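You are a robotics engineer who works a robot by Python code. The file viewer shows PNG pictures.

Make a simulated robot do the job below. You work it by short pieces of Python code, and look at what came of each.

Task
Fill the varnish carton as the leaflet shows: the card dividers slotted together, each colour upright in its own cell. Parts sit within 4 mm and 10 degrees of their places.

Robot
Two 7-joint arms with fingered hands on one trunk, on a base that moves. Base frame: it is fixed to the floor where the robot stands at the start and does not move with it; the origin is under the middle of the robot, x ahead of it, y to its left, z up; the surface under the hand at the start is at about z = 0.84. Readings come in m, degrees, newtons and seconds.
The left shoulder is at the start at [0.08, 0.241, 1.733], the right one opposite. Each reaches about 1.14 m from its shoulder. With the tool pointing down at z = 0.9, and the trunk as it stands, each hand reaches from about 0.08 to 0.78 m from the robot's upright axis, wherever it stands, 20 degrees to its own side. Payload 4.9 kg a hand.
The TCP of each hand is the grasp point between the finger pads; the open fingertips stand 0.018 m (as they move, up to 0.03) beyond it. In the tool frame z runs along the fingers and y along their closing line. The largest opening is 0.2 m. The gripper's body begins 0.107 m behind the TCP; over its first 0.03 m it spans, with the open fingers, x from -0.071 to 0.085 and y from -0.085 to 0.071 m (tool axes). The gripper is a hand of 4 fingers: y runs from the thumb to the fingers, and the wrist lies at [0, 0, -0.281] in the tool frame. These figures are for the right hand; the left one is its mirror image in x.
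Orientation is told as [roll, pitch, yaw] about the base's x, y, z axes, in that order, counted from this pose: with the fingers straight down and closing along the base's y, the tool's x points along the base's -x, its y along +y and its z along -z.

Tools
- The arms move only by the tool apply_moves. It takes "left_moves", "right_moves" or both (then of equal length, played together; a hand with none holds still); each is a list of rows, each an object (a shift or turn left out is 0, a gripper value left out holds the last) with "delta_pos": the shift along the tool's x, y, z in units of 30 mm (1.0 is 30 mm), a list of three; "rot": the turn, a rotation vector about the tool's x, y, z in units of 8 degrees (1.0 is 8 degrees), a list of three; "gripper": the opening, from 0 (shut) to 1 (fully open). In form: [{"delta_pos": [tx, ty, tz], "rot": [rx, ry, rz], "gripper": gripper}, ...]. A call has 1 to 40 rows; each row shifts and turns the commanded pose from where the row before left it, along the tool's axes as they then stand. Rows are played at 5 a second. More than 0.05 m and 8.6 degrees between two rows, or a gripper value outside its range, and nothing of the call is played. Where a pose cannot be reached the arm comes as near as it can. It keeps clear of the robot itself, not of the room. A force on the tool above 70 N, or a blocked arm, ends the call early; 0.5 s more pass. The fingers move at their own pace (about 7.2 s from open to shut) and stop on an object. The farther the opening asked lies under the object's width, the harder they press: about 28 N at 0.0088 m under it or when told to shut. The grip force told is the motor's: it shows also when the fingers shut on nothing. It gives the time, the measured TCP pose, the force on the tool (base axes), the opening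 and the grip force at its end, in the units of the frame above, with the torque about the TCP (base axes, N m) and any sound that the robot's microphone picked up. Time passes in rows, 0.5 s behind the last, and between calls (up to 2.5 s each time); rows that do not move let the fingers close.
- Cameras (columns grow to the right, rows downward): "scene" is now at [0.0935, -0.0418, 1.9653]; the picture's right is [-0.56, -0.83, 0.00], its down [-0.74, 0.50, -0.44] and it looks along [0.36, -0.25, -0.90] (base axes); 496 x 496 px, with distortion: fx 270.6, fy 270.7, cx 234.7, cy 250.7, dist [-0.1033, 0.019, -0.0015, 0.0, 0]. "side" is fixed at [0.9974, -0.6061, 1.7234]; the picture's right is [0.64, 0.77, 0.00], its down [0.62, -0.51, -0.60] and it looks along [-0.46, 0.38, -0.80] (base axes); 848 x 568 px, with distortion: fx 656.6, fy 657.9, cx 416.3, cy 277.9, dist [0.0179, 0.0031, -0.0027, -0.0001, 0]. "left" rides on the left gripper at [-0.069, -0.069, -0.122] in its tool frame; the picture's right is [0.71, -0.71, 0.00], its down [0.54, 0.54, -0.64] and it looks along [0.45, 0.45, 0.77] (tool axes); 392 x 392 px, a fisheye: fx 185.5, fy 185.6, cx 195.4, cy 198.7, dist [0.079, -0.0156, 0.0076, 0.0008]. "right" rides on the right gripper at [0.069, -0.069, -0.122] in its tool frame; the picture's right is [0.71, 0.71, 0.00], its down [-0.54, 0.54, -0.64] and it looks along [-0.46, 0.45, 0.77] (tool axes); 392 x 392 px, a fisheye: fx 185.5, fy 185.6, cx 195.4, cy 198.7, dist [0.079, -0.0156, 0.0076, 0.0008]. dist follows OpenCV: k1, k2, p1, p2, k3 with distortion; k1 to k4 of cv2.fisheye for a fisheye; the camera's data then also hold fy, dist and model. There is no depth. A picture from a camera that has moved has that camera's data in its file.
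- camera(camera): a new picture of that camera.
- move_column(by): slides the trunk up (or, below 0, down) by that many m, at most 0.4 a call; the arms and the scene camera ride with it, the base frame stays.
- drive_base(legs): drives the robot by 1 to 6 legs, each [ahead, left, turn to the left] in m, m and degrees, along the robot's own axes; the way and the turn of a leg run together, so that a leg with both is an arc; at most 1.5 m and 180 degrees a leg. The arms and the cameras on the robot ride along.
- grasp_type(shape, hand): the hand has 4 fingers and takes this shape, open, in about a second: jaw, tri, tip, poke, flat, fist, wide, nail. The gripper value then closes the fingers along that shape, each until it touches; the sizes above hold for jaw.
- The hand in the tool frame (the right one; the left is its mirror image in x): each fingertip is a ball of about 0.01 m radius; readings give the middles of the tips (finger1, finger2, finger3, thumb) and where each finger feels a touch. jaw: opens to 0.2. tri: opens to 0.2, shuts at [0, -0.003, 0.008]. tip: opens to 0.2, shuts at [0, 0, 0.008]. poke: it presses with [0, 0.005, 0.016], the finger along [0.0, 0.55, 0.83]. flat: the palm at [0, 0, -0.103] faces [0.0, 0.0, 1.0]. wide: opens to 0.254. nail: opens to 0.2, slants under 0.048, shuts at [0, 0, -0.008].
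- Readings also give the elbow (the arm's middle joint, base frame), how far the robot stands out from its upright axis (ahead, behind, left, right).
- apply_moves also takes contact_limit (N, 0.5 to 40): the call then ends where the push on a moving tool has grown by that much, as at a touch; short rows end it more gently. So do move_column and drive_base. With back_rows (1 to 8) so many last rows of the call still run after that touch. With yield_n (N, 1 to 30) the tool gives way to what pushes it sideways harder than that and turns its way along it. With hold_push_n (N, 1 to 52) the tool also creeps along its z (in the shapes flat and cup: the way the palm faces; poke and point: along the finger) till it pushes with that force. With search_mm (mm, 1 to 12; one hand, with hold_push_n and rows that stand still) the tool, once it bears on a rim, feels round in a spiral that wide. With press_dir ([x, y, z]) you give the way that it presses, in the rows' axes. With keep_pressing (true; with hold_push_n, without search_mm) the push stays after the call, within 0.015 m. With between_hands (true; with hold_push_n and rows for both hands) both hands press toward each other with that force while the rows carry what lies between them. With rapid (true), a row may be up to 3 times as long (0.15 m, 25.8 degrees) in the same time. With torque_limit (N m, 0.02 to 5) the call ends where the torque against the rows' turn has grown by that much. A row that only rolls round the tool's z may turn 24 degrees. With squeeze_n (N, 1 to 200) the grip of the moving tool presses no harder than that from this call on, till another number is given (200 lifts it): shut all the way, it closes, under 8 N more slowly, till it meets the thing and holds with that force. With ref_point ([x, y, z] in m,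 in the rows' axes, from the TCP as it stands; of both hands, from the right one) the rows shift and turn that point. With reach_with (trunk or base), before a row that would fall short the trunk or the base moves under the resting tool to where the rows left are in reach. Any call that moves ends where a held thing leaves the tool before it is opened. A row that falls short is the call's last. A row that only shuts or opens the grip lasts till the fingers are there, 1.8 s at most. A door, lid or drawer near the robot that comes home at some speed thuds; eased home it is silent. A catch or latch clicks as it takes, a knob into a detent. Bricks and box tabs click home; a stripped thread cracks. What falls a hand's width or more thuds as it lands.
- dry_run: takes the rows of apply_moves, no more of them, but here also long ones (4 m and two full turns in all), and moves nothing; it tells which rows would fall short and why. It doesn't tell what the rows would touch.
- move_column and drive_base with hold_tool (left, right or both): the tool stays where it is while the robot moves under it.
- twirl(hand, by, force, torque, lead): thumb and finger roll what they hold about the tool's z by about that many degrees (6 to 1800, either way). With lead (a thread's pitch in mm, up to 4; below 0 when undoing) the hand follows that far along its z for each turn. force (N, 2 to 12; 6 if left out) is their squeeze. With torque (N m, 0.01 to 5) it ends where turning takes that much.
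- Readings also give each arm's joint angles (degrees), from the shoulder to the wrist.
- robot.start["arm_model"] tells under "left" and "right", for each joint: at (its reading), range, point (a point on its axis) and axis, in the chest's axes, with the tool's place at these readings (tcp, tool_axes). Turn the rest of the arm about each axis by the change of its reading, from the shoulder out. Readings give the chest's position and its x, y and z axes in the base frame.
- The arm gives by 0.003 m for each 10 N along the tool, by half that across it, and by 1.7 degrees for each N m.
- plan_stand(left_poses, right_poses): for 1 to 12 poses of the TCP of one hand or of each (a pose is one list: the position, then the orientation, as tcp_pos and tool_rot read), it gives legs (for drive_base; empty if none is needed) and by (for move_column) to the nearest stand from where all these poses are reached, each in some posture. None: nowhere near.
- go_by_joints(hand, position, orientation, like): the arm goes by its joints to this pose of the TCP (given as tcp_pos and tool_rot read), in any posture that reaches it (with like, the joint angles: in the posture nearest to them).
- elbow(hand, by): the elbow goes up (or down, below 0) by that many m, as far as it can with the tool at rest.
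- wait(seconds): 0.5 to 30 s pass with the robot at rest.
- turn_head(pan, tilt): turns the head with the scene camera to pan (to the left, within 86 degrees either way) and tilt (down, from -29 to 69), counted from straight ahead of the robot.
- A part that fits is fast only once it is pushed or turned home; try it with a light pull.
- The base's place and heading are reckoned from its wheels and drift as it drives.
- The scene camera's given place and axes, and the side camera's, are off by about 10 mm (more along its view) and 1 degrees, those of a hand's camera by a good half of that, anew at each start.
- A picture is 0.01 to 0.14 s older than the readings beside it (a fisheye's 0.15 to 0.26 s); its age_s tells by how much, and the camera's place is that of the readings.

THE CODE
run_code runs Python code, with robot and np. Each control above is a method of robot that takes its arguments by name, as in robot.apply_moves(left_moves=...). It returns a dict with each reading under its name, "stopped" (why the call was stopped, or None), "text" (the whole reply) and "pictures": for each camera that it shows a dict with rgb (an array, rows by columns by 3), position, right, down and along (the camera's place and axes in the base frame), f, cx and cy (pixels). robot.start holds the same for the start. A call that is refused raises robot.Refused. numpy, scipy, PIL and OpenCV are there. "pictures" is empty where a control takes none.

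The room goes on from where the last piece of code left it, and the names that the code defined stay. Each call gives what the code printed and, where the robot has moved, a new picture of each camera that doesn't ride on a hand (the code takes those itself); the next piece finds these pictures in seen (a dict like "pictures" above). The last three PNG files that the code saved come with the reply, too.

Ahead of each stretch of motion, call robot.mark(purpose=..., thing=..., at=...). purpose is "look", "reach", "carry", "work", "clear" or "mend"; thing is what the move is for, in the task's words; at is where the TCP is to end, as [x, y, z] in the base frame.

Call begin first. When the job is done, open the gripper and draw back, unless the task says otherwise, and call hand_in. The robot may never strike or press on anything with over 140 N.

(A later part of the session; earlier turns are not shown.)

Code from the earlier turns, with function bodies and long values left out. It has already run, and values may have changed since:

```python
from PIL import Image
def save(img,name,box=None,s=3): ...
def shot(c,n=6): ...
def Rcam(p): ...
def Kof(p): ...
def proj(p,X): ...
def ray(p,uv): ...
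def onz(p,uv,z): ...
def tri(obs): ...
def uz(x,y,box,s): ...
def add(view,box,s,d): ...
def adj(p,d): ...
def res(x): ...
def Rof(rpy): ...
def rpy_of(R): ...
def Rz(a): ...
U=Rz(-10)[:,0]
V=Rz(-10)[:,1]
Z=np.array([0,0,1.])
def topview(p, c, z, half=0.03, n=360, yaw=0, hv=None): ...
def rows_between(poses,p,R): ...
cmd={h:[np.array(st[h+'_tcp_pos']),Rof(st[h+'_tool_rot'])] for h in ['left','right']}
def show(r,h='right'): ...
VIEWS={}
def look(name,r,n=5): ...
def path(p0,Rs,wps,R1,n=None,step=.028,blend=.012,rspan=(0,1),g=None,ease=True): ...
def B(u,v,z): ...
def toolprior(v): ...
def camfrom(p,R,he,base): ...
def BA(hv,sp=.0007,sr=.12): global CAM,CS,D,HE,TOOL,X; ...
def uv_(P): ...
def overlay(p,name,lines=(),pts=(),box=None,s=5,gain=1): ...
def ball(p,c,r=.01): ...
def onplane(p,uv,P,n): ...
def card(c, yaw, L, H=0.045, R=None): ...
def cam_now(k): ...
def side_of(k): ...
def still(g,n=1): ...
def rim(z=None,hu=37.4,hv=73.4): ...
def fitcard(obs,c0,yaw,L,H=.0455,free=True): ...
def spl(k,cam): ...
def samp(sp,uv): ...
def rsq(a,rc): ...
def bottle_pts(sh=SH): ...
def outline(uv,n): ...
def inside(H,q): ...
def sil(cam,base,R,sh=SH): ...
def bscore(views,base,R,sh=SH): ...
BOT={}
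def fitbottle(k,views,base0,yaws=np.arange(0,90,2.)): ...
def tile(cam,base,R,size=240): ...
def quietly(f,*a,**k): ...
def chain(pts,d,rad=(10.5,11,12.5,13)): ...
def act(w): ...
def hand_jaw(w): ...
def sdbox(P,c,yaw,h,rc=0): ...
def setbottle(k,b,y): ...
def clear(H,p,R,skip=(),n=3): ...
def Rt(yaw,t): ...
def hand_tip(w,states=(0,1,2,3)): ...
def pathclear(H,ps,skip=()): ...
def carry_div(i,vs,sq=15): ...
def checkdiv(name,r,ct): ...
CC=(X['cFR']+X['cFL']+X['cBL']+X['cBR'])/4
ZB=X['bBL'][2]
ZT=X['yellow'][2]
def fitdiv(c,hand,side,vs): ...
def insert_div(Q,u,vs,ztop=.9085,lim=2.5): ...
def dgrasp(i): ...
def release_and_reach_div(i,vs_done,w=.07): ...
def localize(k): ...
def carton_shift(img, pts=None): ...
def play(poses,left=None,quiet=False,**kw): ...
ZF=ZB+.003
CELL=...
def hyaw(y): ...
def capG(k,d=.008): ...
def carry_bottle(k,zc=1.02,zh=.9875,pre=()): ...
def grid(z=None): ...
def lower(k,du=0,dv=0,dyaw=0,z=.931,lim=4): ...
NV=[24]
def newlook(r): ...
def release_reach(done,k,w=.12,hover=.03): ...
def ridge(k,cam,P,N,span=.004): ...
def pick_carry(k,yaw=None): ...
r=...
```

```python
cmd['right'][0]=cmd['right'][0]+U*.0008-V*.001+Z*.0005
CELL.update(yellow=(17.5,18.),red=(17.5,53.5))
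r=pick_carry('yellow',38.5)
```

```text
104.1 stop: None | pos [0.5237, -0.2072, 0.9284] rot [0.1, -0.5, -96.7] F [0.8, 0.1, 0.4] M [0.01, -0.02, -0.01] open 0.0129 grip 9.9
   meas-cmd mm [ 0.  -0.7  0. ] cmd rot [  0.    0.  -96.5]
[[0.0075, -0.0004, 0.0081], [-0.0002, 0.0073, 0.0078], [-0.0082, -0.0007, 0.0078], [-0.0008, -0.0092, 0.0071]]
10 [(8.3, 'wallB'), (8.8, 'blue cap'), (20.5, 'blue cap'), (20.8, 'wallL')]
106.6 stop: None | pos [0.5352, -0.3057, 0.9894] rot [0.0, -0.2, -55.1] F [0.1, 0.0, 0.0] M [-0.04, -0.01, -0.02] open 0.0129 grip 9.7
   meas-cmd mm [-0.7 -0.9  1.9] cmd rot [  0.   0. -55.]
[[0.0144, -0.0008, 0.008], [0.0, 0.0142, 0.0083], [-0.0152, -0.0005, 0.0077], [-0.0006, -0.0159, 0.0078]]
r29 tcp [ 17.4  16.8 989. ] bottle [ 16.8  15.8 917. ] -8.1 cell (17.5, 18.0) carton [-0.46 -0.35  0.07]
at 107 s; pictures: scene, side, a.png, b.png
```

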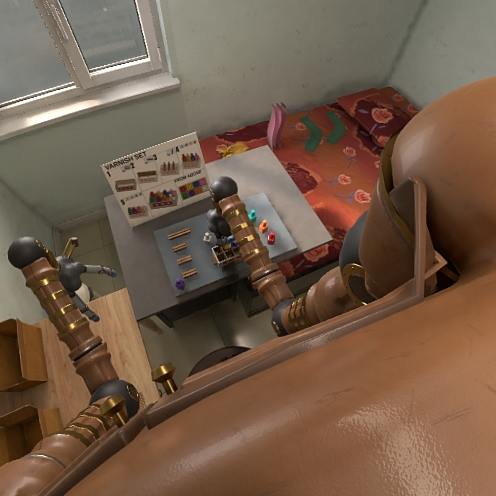

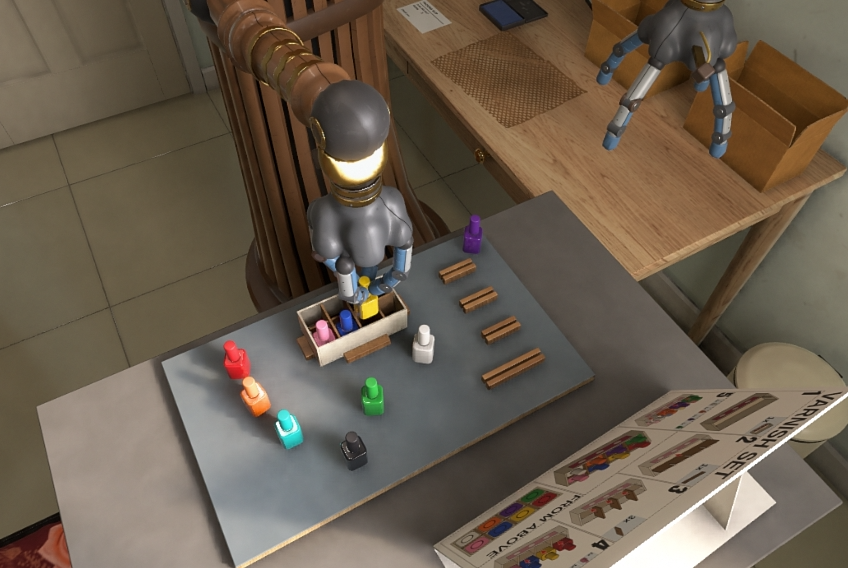

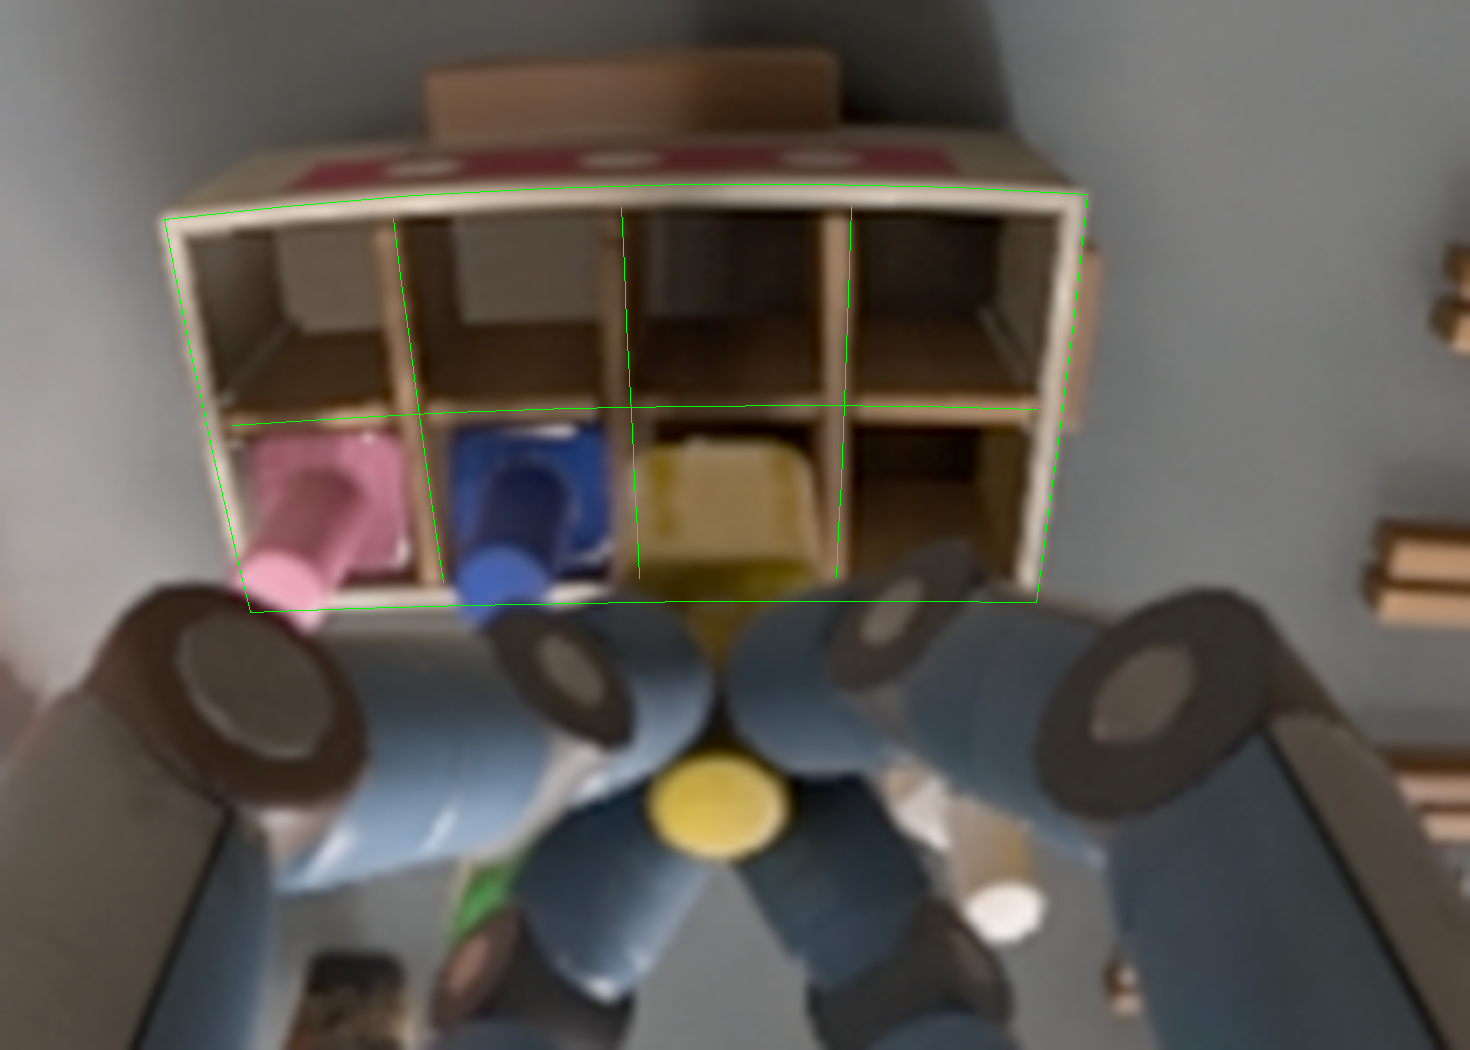

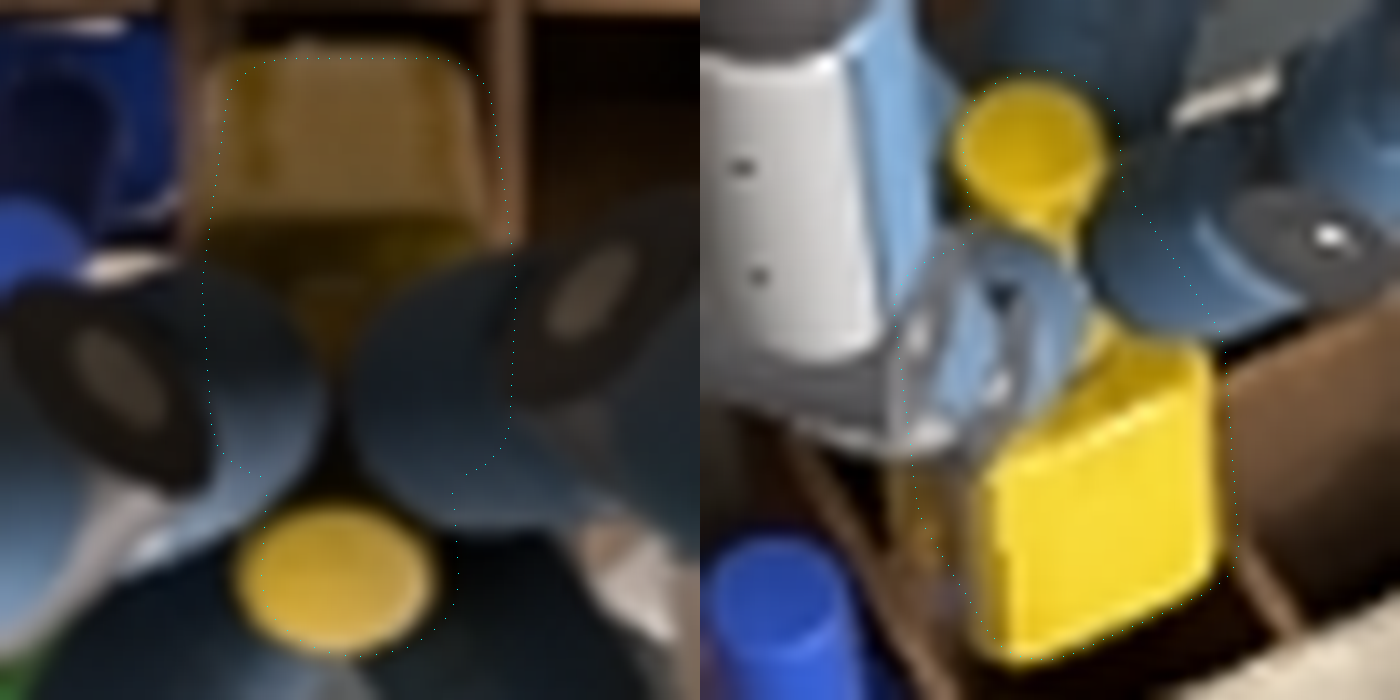

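```python
def place_next(k,nxt,du,dv,dy=0,w=.11,z=.931):
    r=lower(k,du,dv,dy,z=z)
    n=newlook(r)
    if r['stopped']:
        overlay(CAM[n],'a.png',grid(),[],(90,80,300,260),6,1.4); overlay(side_of(n),'b.png',[],[],(280,245,425,375),8,1.2); return r
    if nxt:
        cs=side_of(n); print(nxt,'check',fitbottle(nxt,[(n+'s',cs)],BOT[nxt][0])[1:])
        r=release_reach(k,nxt,w=w)
    return r
r=place_next('yellow','red',.6,1.3,-1.3)
```

```text
110.2 stop: stopped in row 14 (right hand): the force on the tool changed by as much as was asked; the commanded pose now lies on the row's line, as far along as the tool got | pos [0.5374, -0.3023, 0.9316] rot [-0.1, -0.2, -56.2] F [-0.2, 0.1, 0.3] M [0.05, -0.01, -0.01] open 0.0129 grip 10.1
   meas-cmd mm [ 0.7  1.3 -0. ] cmd rot [  0.    0.  -56.3]
[[0.0144, -0.0008, 0.008], [0.0, 0.0142, 0.0083], [-0.0152, -0.0005, 0.0077], [-0.0006, -0.0159, 0.0078]]
at 110 s; pictures: scene, side, a.png, b.png
```

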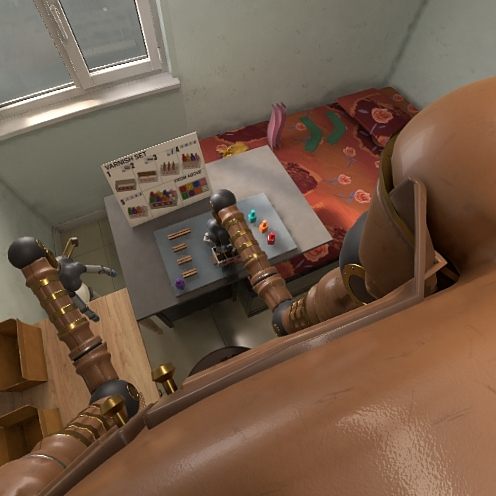

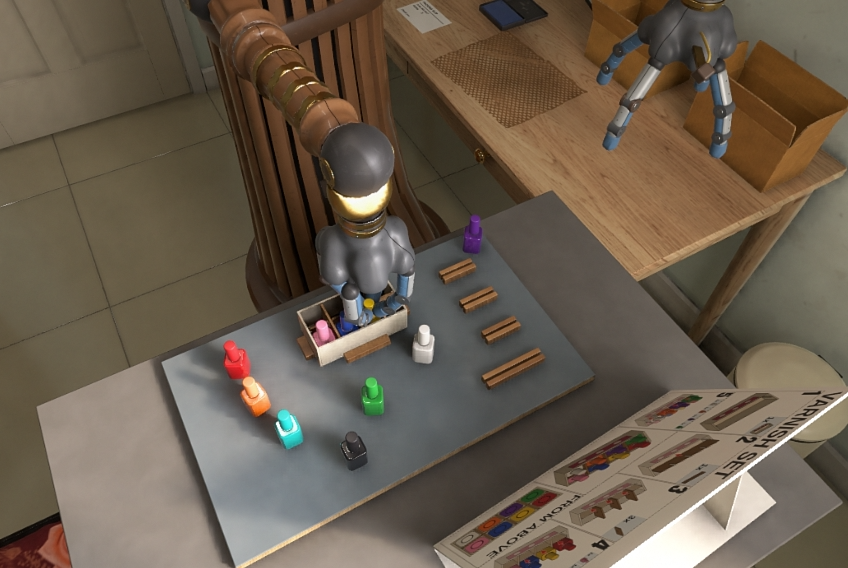

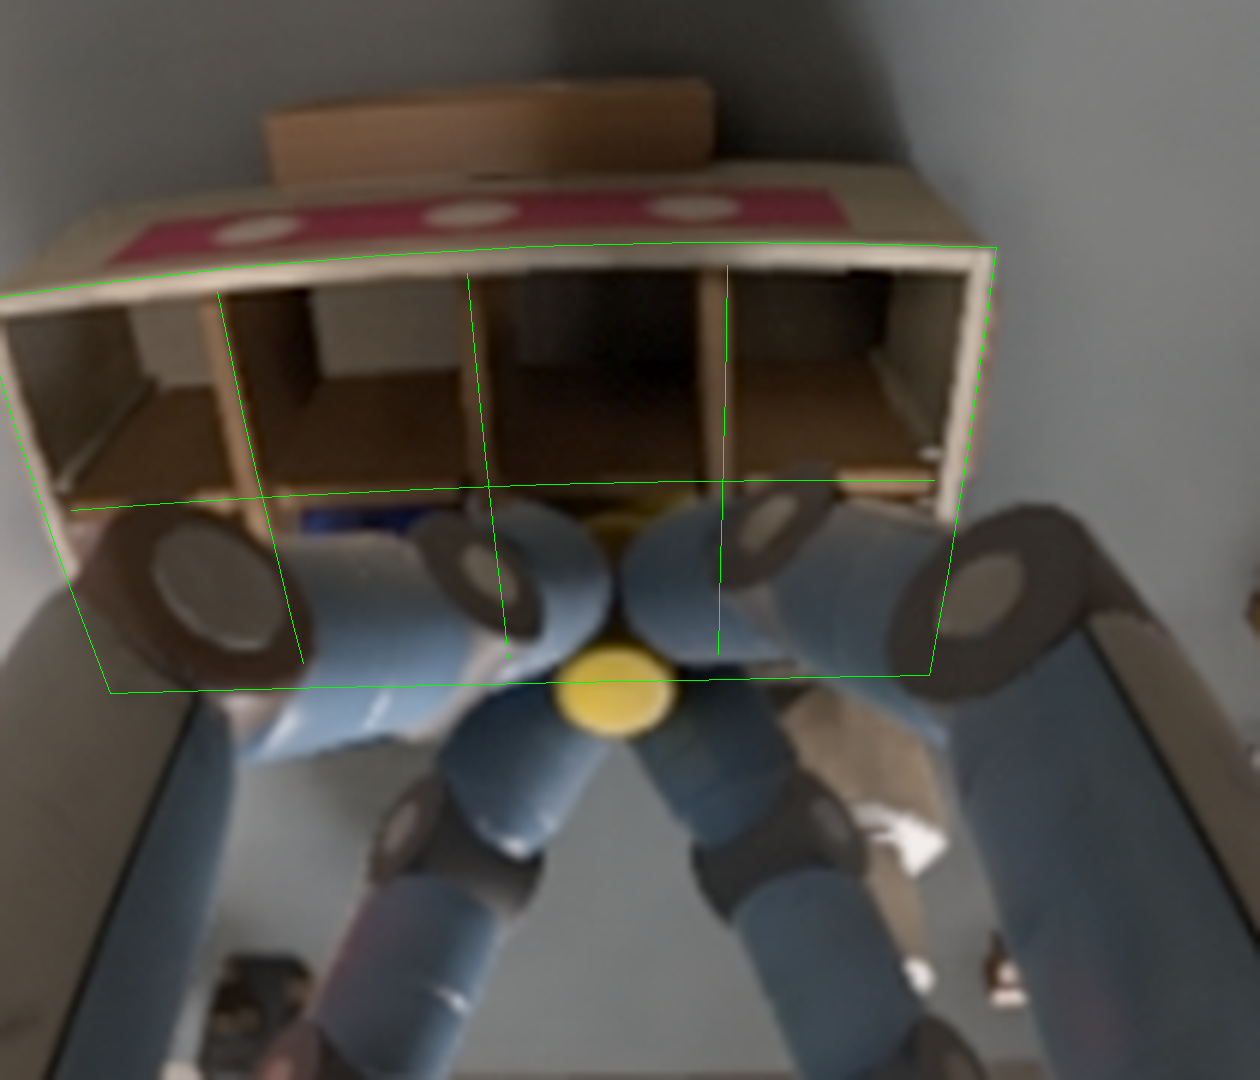

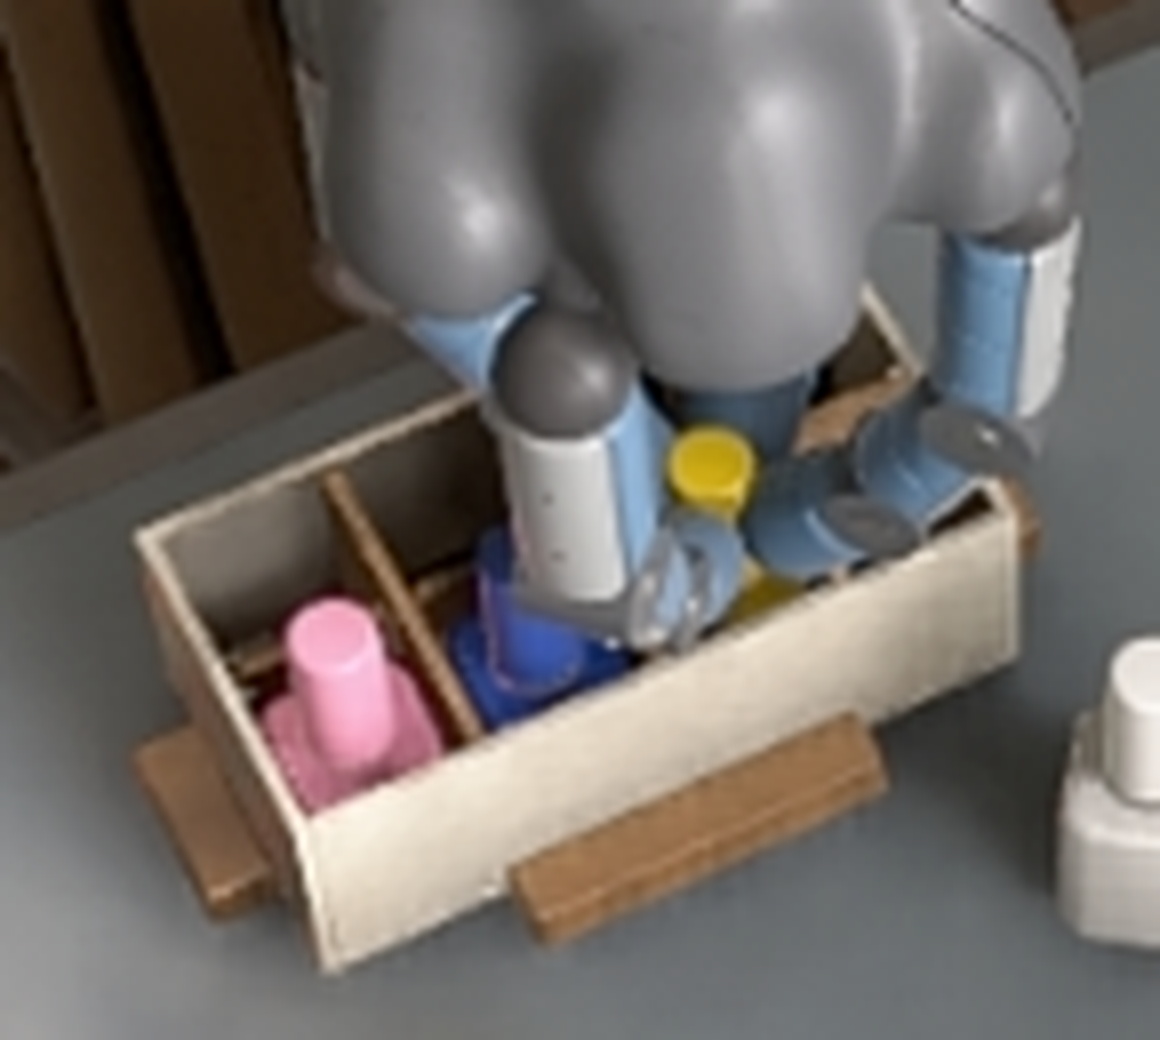

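```python
r=release_reach('yellow','red',w=.11)
```

```text
release clearance [(6.8, 'blue cap'), (7.7, 'wallB'), (9.6, 'X37')]
0.0216 [[0.0204, -0.0008, 0.0088], [0.0007, 0.0196, 0.0083], [-0.021, -0.0006, 0.0077], [-0.0004, -0.0207, 0.0089]] None
14 [(11.7, 'yellow cap'), (17.3, 'red cap'), (17.3, 'red cap')]
114.7 stop: None | pos [0.4715, -0.4954, 0.9573] rot [0.1, -0.1, -80.3] F [0.2, 0.1, 0.0] M [-0.01, 0.01, 0.0] open 0.0307 grip 0.1
   meas-cmd mm [ 0.9  0.3 -1.1] cmd rot [  0.    0.  -80.2]
[[0.0245, 0.0, 0.0081], [-0.0005, 0.0253, 0.0081], [-0.0252, 0.0004, 0.0091], [0.0009, -0.0248, 0.0076]]
tcp [ -12.2 -181.5  958.1]
r31 red [ -14.6 -181.8  855.6] 53.17395707684941 [-0.98 -0.28 -0.28] carton [-0.42 -0.15 -0.05]
at 115 s; pictures: scene, side, a.png, b.png
```

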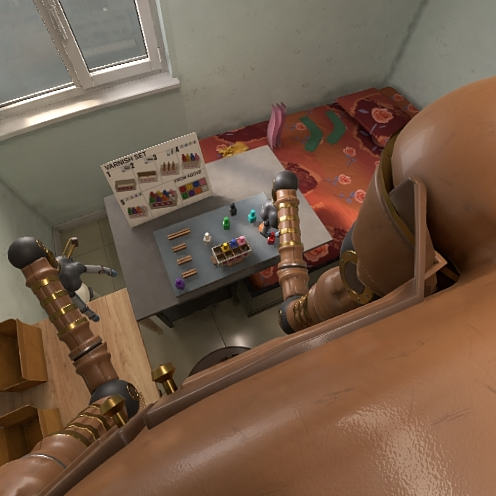

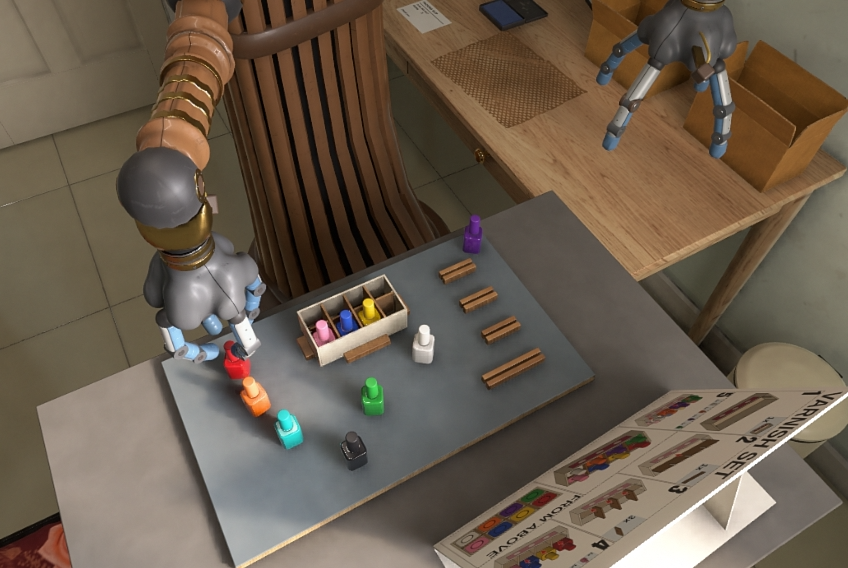

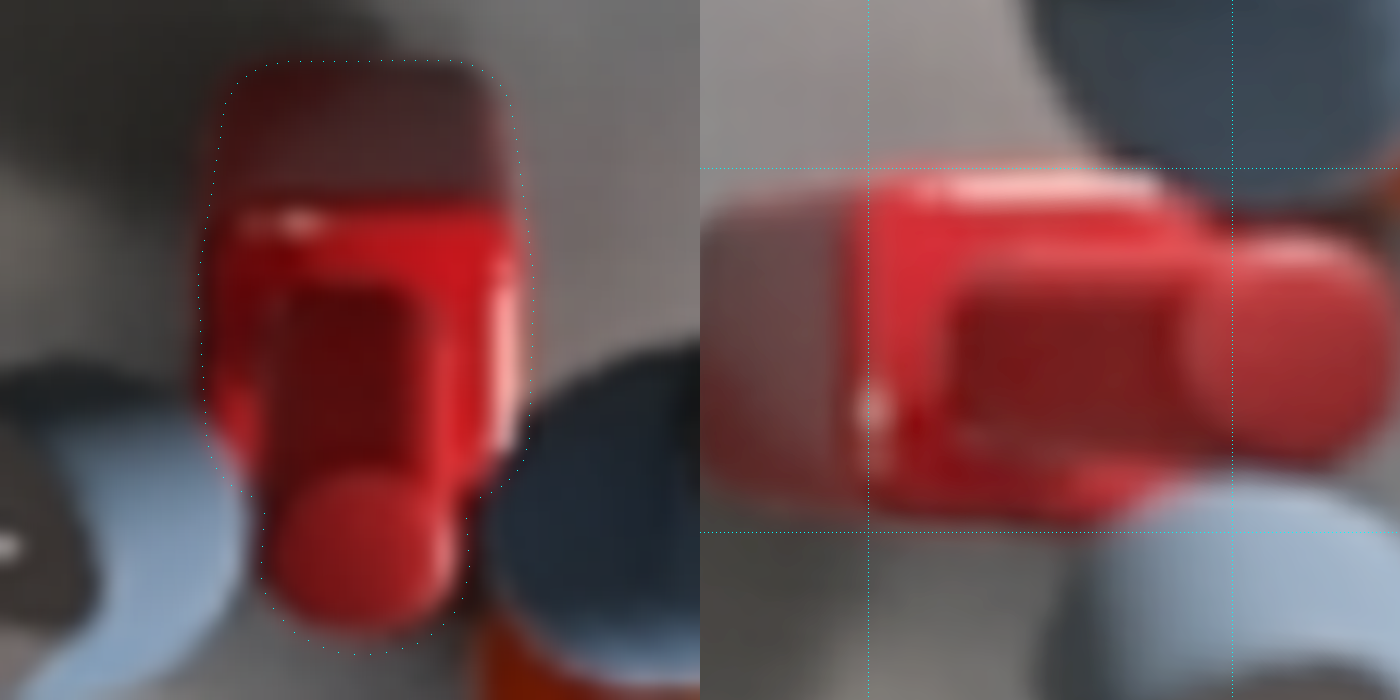

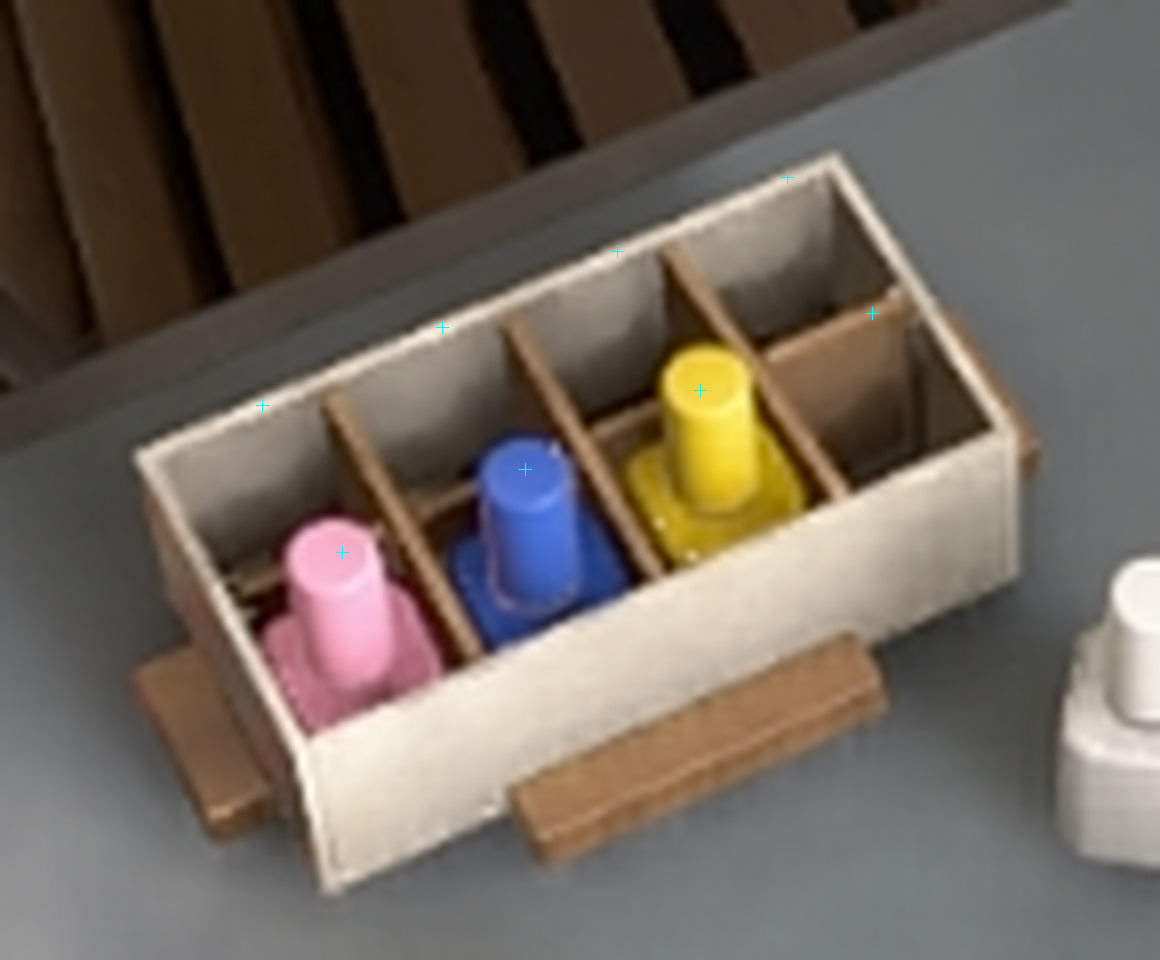

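```python
CELL.update(red=(17.5,54.))
BOT['red']=(BOT['red'][0]-U*.0007,54.5)
r=pick_carry('red')
def cellview(k,n,name='c.png'):
    c=CAM[n]; ctr=B(*CELL[k],0); tv=topview(c,ctr,CC[2]-.002,.03,900,-10); tv=np.clip(255*(tv/255.)**.6,0,255).astype(np.uint8)
    for a in range(0,900,75): tv[a,::6]=tv[::6,a]=(0,255,255)
    Image.fromarray(tv).save(name)
cellview('red',f'r{NV[0]}')
```

```text
117.1 stop: None | pos [0.47, -0.4952, 0.9285] rot [0.1, -0.1, -80.3] F [-0.2, 0.7, -0.5] M [0.01, -0.01, -0.01] open 0.0116 grip 10.3
   meas-cmd mm [ 0.5 -0.   0.1] cmd rot [  0.    0.  -80.5]
[[0.0084, 0.0, 0.008], [-0.0006, 0.0081, 0.0088], [-0.0082, -0.0001, 0.0078], [0.0003, -0.0079, 0.0083]]
16 [(8.2, 'wallL'), (9.4, 'yellow cap'), (9.9, 'yellow cap'), (14.2, 'yellow cap')]
120.7 stop: None | pos [0.5423, -0.2683, 0.9858] rot [0.2, -0.1, -55.0] F [-0.5, 0.7, 0.2] M [-0.01, -0.03, 0.01] open 0.0115 grip 9.8
   meas-cmd mm [ 0.2  1.  -1.7] cmd rot [  0.   0. -55.]
[[0.0149, 0.0007, 0.0085], [-0.0002, 0.0156, 0.0082], [-0.0146, 0.0, 0.0078], [0.0, -0.0145, 0.0072]]
r32 tcp [ 17.2  54.7 986.3] bottle [ 17.7  54.7 914.3] -8.3 cell (17.5, 54.0) carton [-0.51 -0.47  0.2 ]
at 121 s; pictures: scene, side, a.png, b.png, c.png
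```

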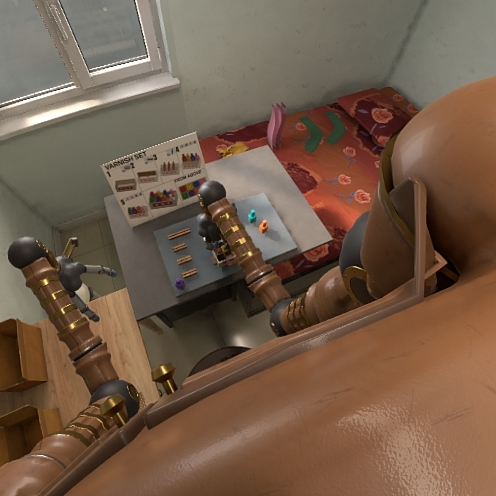

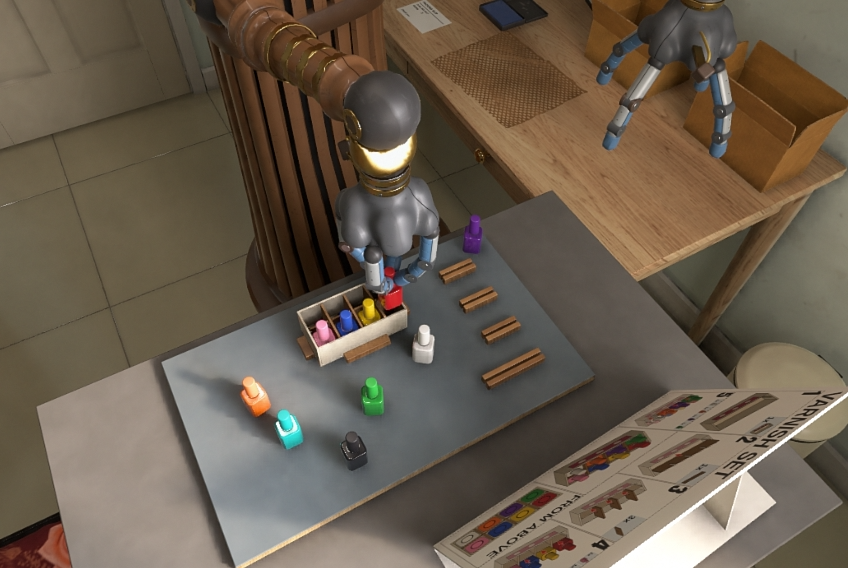

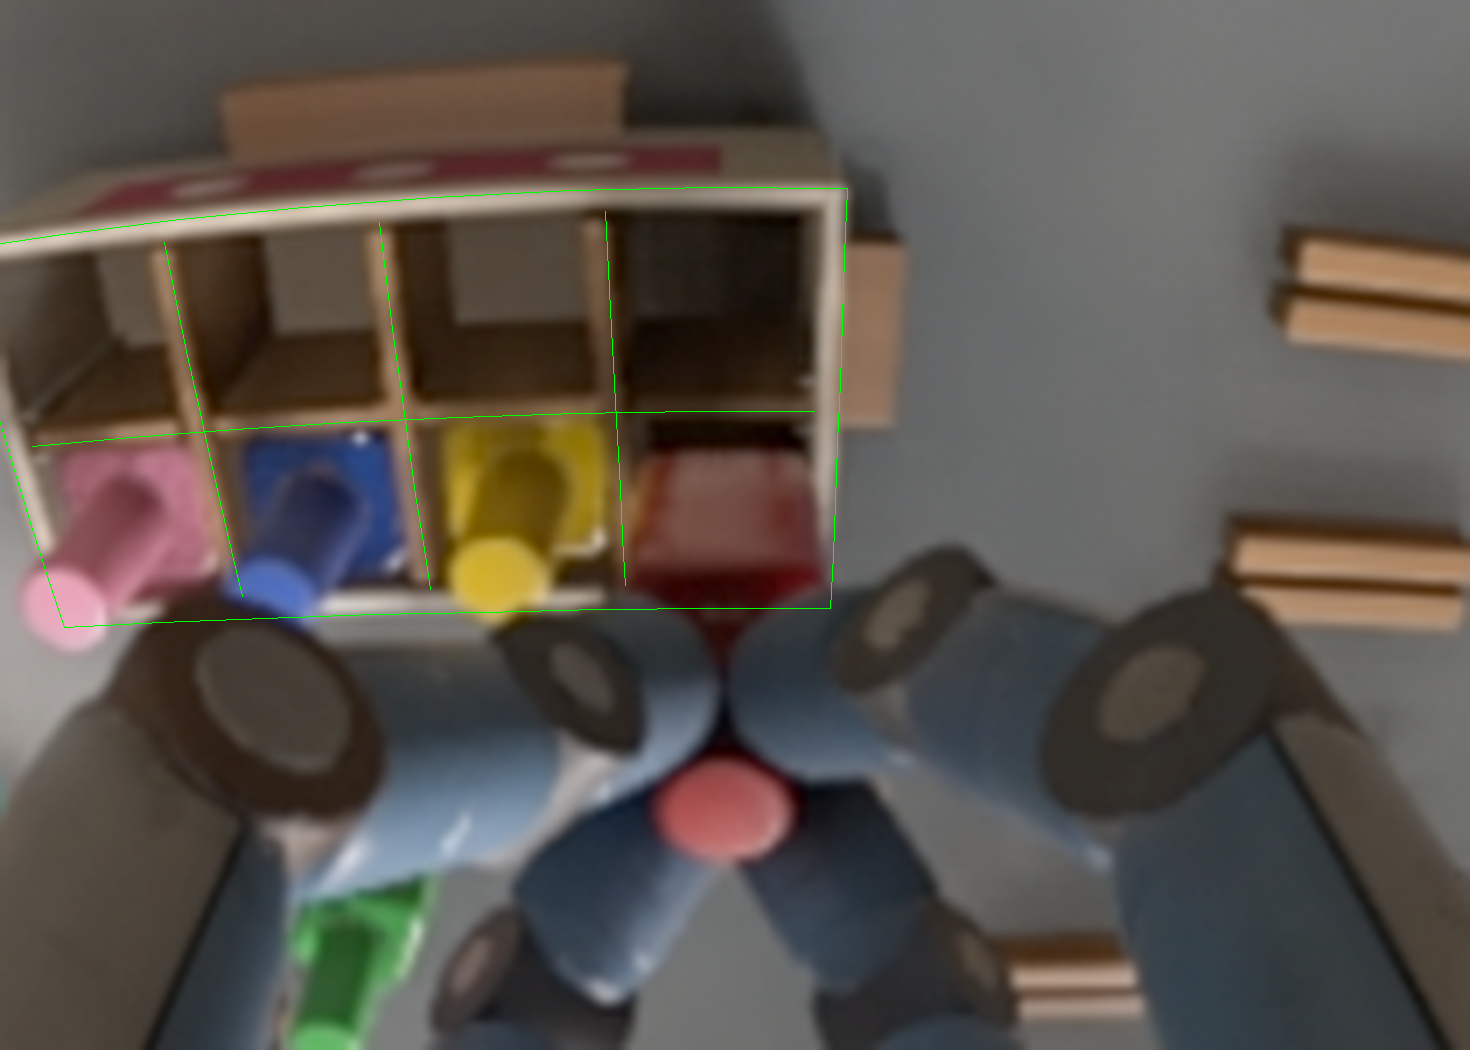

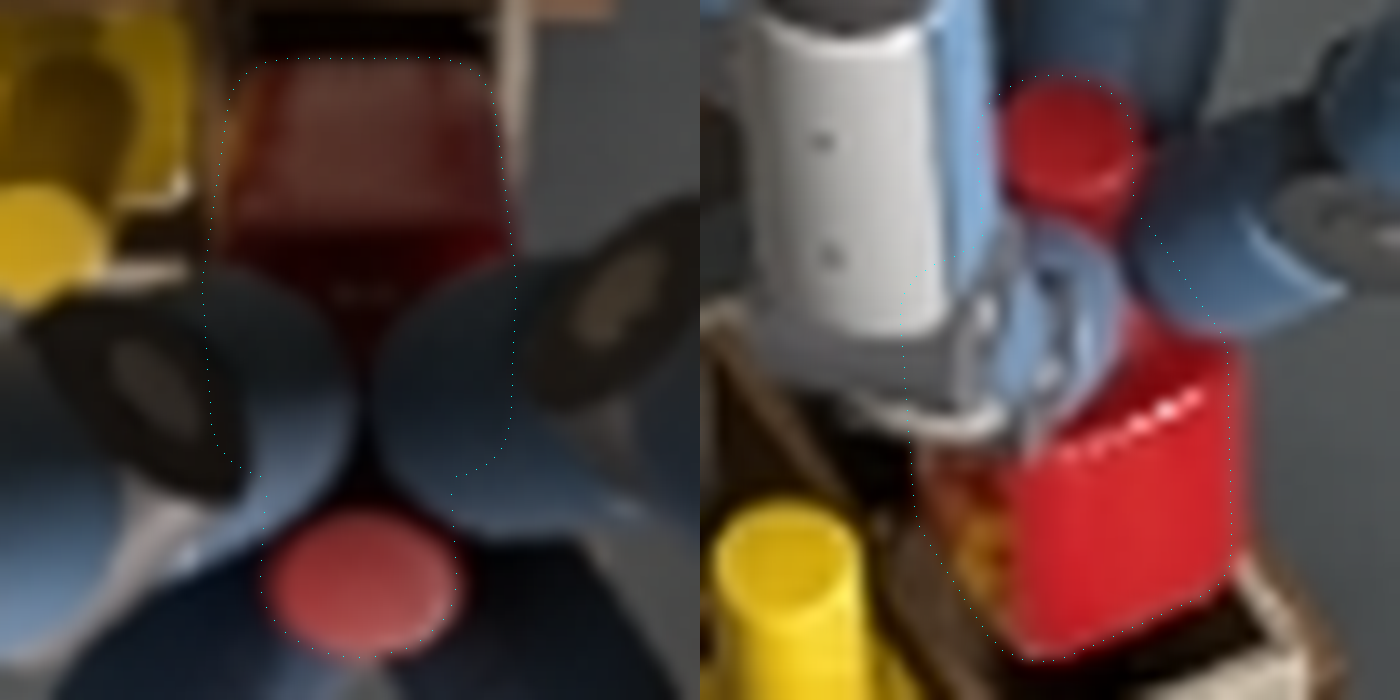

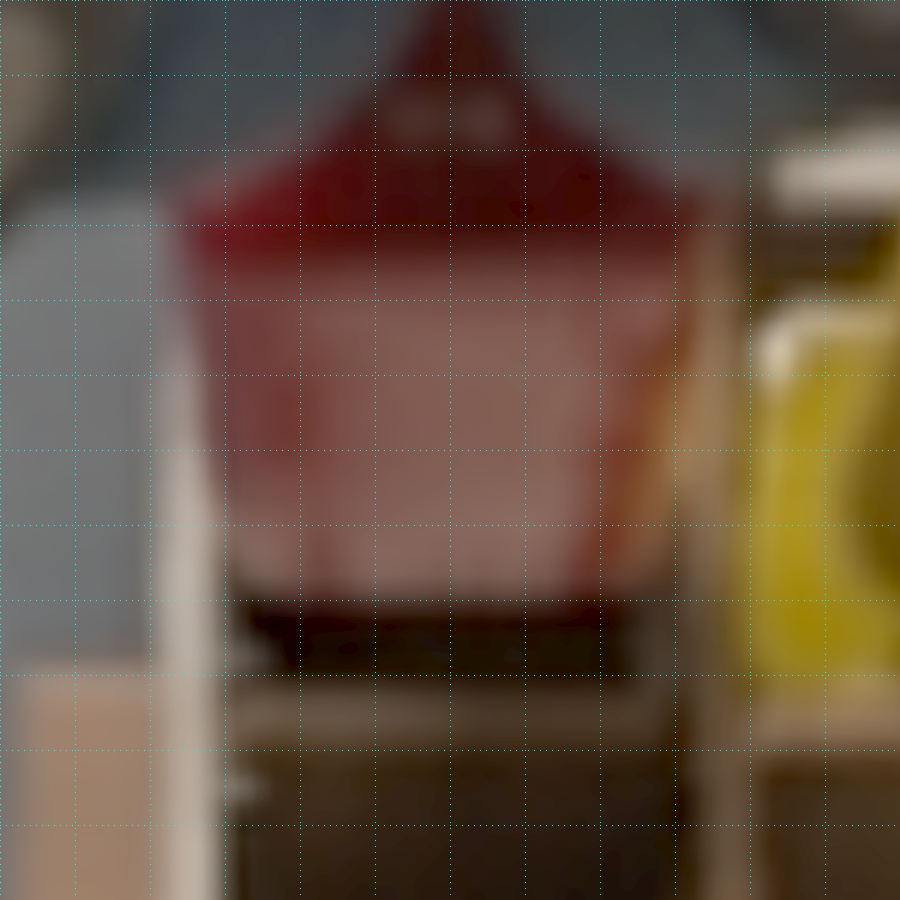

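```python
def place_next(k,nxt,du,dv,dy=0,w=.11,z=.932):
    r=lower(k,du,dv,dy,z=z)
    n=newlook(r)
    if r['stopped'] and r['right_tcp_pos'][2]>.9345:
        overlay(CAM[n],'a.png',grid(),[],(90,80,300,260),6,1.4); overlay(side_of(n),'b.png',[],[],(280,245,425,375),8,1.2); return r
    print('tcp',uv_(TOOL[n][0]),'cmd',uv_(cmd['right'][0]))
    if nxt: r=release_reach(k,nxt,w=w)
    return r
r=place_next('red','white',.2,-.3,-.7)
```

```text
123.8 stop: None | pos [0.5435, -0.2686, 0.9322] rot [0.2, 0.0, -55.4] F [-0.3, -0.6, 1.1] M [-0.01, 0.01, 0.02] open 0.0111 grip 9.1
   meas-cmd mm [1.2 1.  0.2] cmd rot [  0.    0.  -55.7]
[[0.0158, 0.0, 0.0082], [-0.0002, 0.0156, 0.0082], [-0.0146, 0.0, 0.0078], [0.0, -0.0145, 0.0072]]
tcp [ 18.1  54.1 932.3] cmd [ 17.7  53.7 932. ]
release clearance [(6.3, 'yellow cap'), (8.1, 'wallB'), (8.1, 'wallL')]
0.0217 [[0.0207, -0.0005, 0.0077], [0.0, 0.0193, 0.0079], [-0.0218, 0.0, 0.0078], [0.0002, -0.021, 0.0079]] None
10 [(15.9, 'red cap'), (17.3, 'white cap'), (17.3, 'white cap')]
127.6 stop: None | pos [0.6191, -0.2651, 0.9594] rot [-0.1, -0.2, -94.0] F [0.6, 0.9, 0.9] M [-0.02, 0.02, 0.0] open 0.0307 grip 0.0
   meas-cmd mm [-0.7  1.8  1. ] cmd rot [  0.    0.  -94.1]
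[[0.0257, 0.0002, 0.0078], [0.0004, 0.0246, 0.008], [-0.025, 0.0001, 0.0073], [-0.0005, -0.0247, 0.0086]]
tcp [ 91.9  71.  959.2]
r34 white [ 93.2  70.  855.6] 40.66332271711053 [-0.33  0.15 -0.45] carton [-0.91 -0.24  0.38]
at 128 s; pictures: scene, side, a.png, b.png
```

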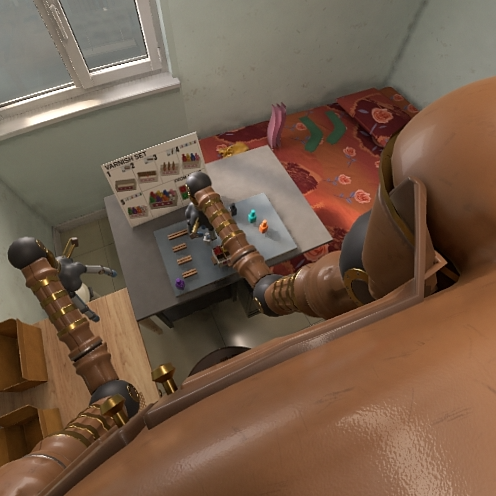

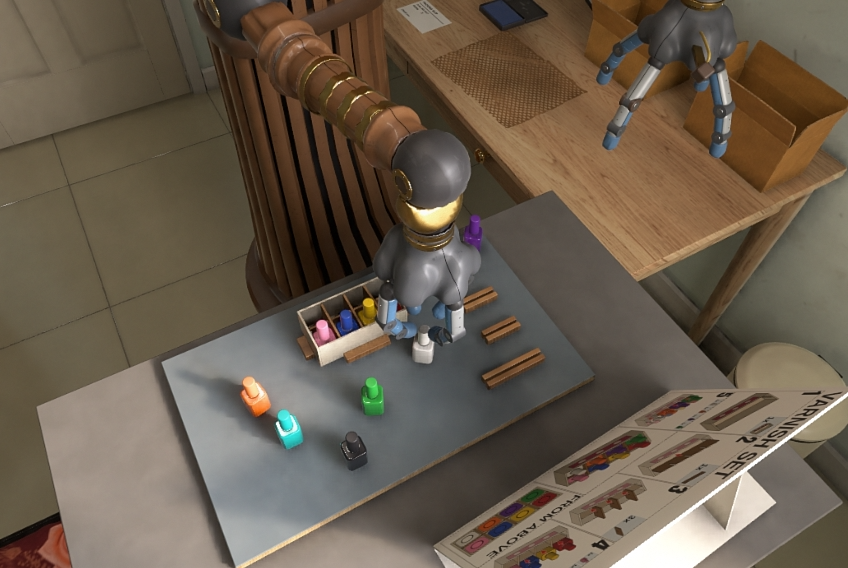

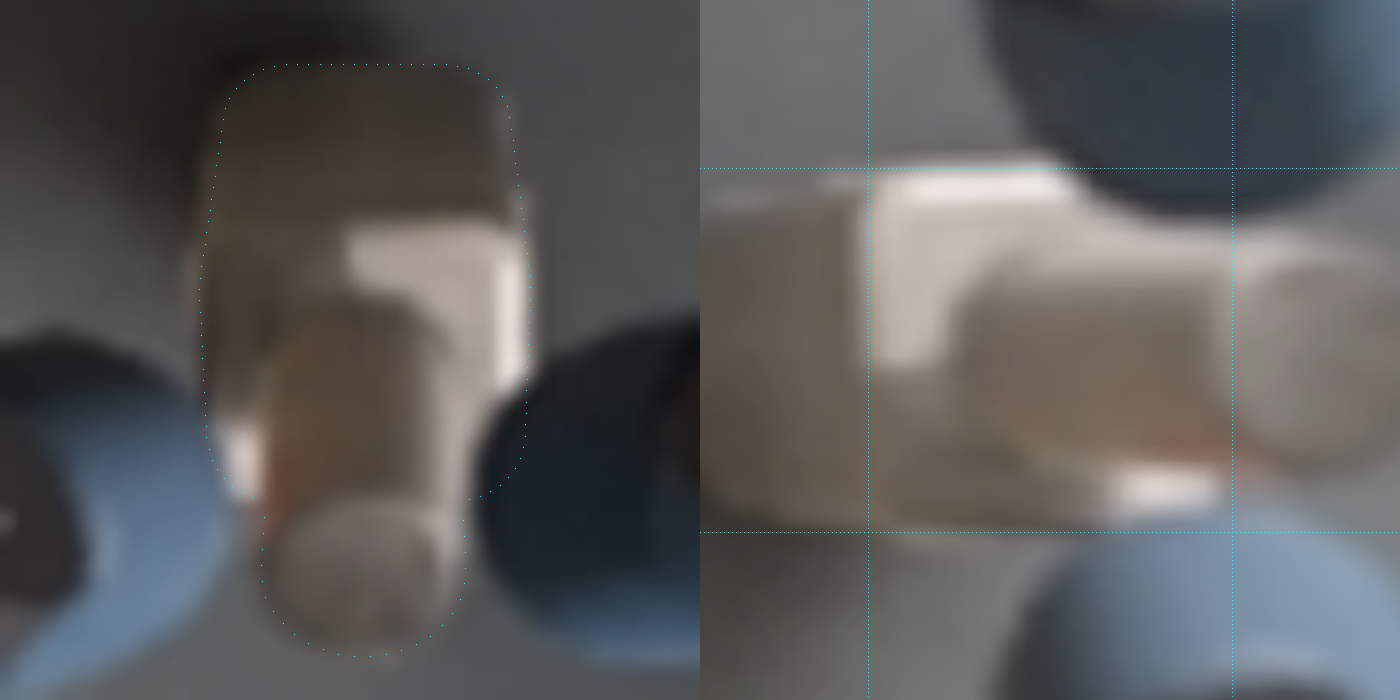

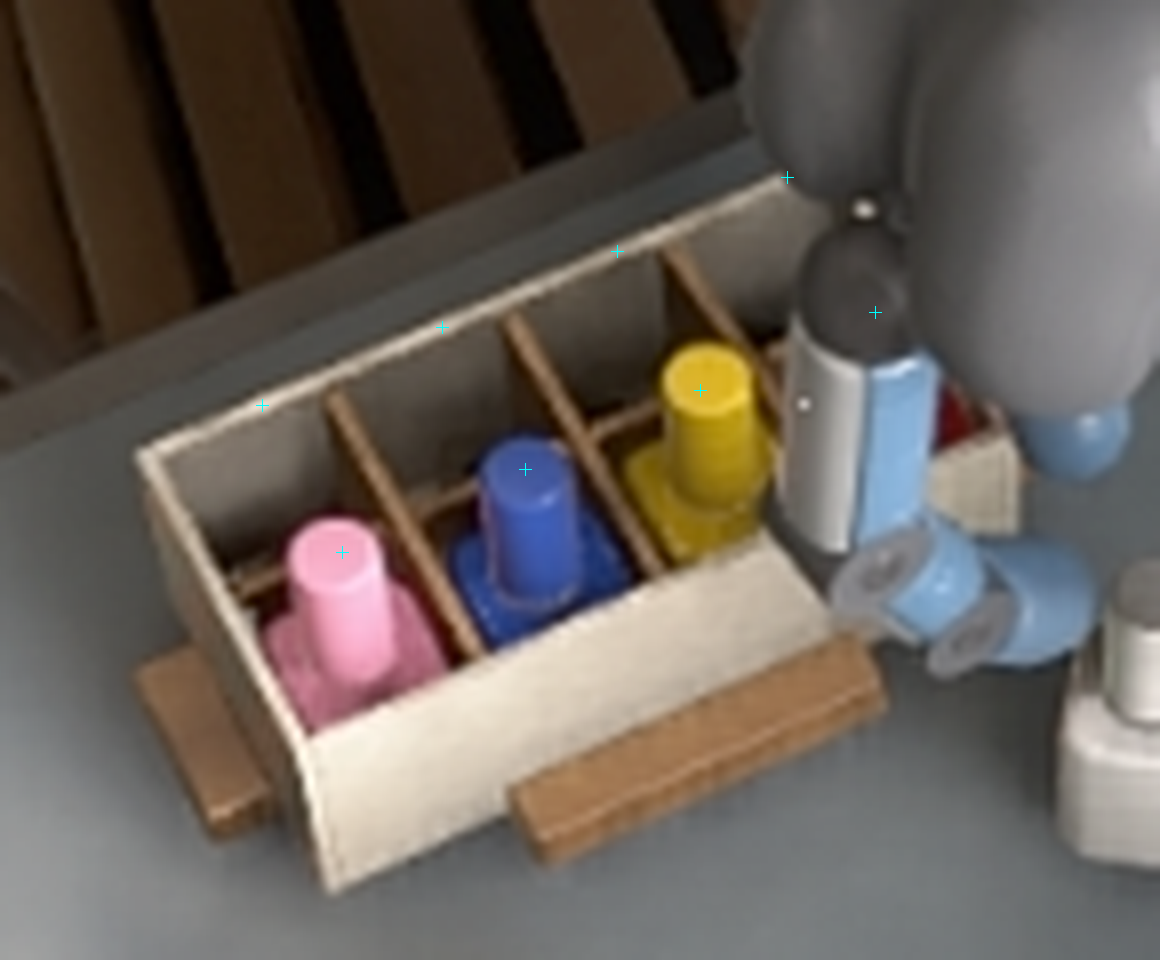

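```python
capG.__defaults__=(.0065,)
carry_bottle.__defaults__=(1.026,.989,())
CELL.update(white=(-18.4,-53.6),orange=(-18.4,-17.7),purple=(-18.5,18.2),green=(-18.6,53.4))
r=pick_carry('white',42)
cellview('white',f'r{NV[0]}')
```

```text
130.1 stop: None | pos [0.6188, -0.2654, 0.9296] rot [0.0, -0.5, -92.9] F [-0.3, 0.0, -0.2] M [-0.01, 0.0, -0.01] open 0.0118 grip 7.1
   meas-cmd mm [-0.7  1.1 -0.3] cmd rot [  0.   0. -93.]
[[0.0081, 0.0006, 0.0084], [-0.0002, 0.0091, 0.0086], [-0.0084, -0.0005, 0.0084], [0.0004, -0.0061, 0.0082]]
13 [(9.7, 'wallF'), (9.8, 'pink cap'), (14.0, 'pink cap'), (20.4, 'blue cap')]
133.3 stop: None | pos [0.4885, -0.3675, 0.9891] rot [-0.1, 0.0, -55.0] F [0.3, 0.2, -1.2] M [-0.01, 0.0, 0.0] open 0.0111 grip 10.4
   meas-cmd mm [0.4 1.5 0.1] cmd rot [  0.   0. -55.]
[[0.0155, -0.0006, 0.0079], [-0.0001, 0.016, 0.0075], [-0.0153, -0.0006, 0.0084], [-0.0004, -0.0138, 0.0078]]
r35 tcp [-18.7 -52.6 988.8] bottle [-17.  -52.7 916.8] -9.1 cell (-18.4, -53.6) carton [-0.64  0.11  0.16]
at 133 s; pictures: scene, side, a.png, b.png, c.png
```

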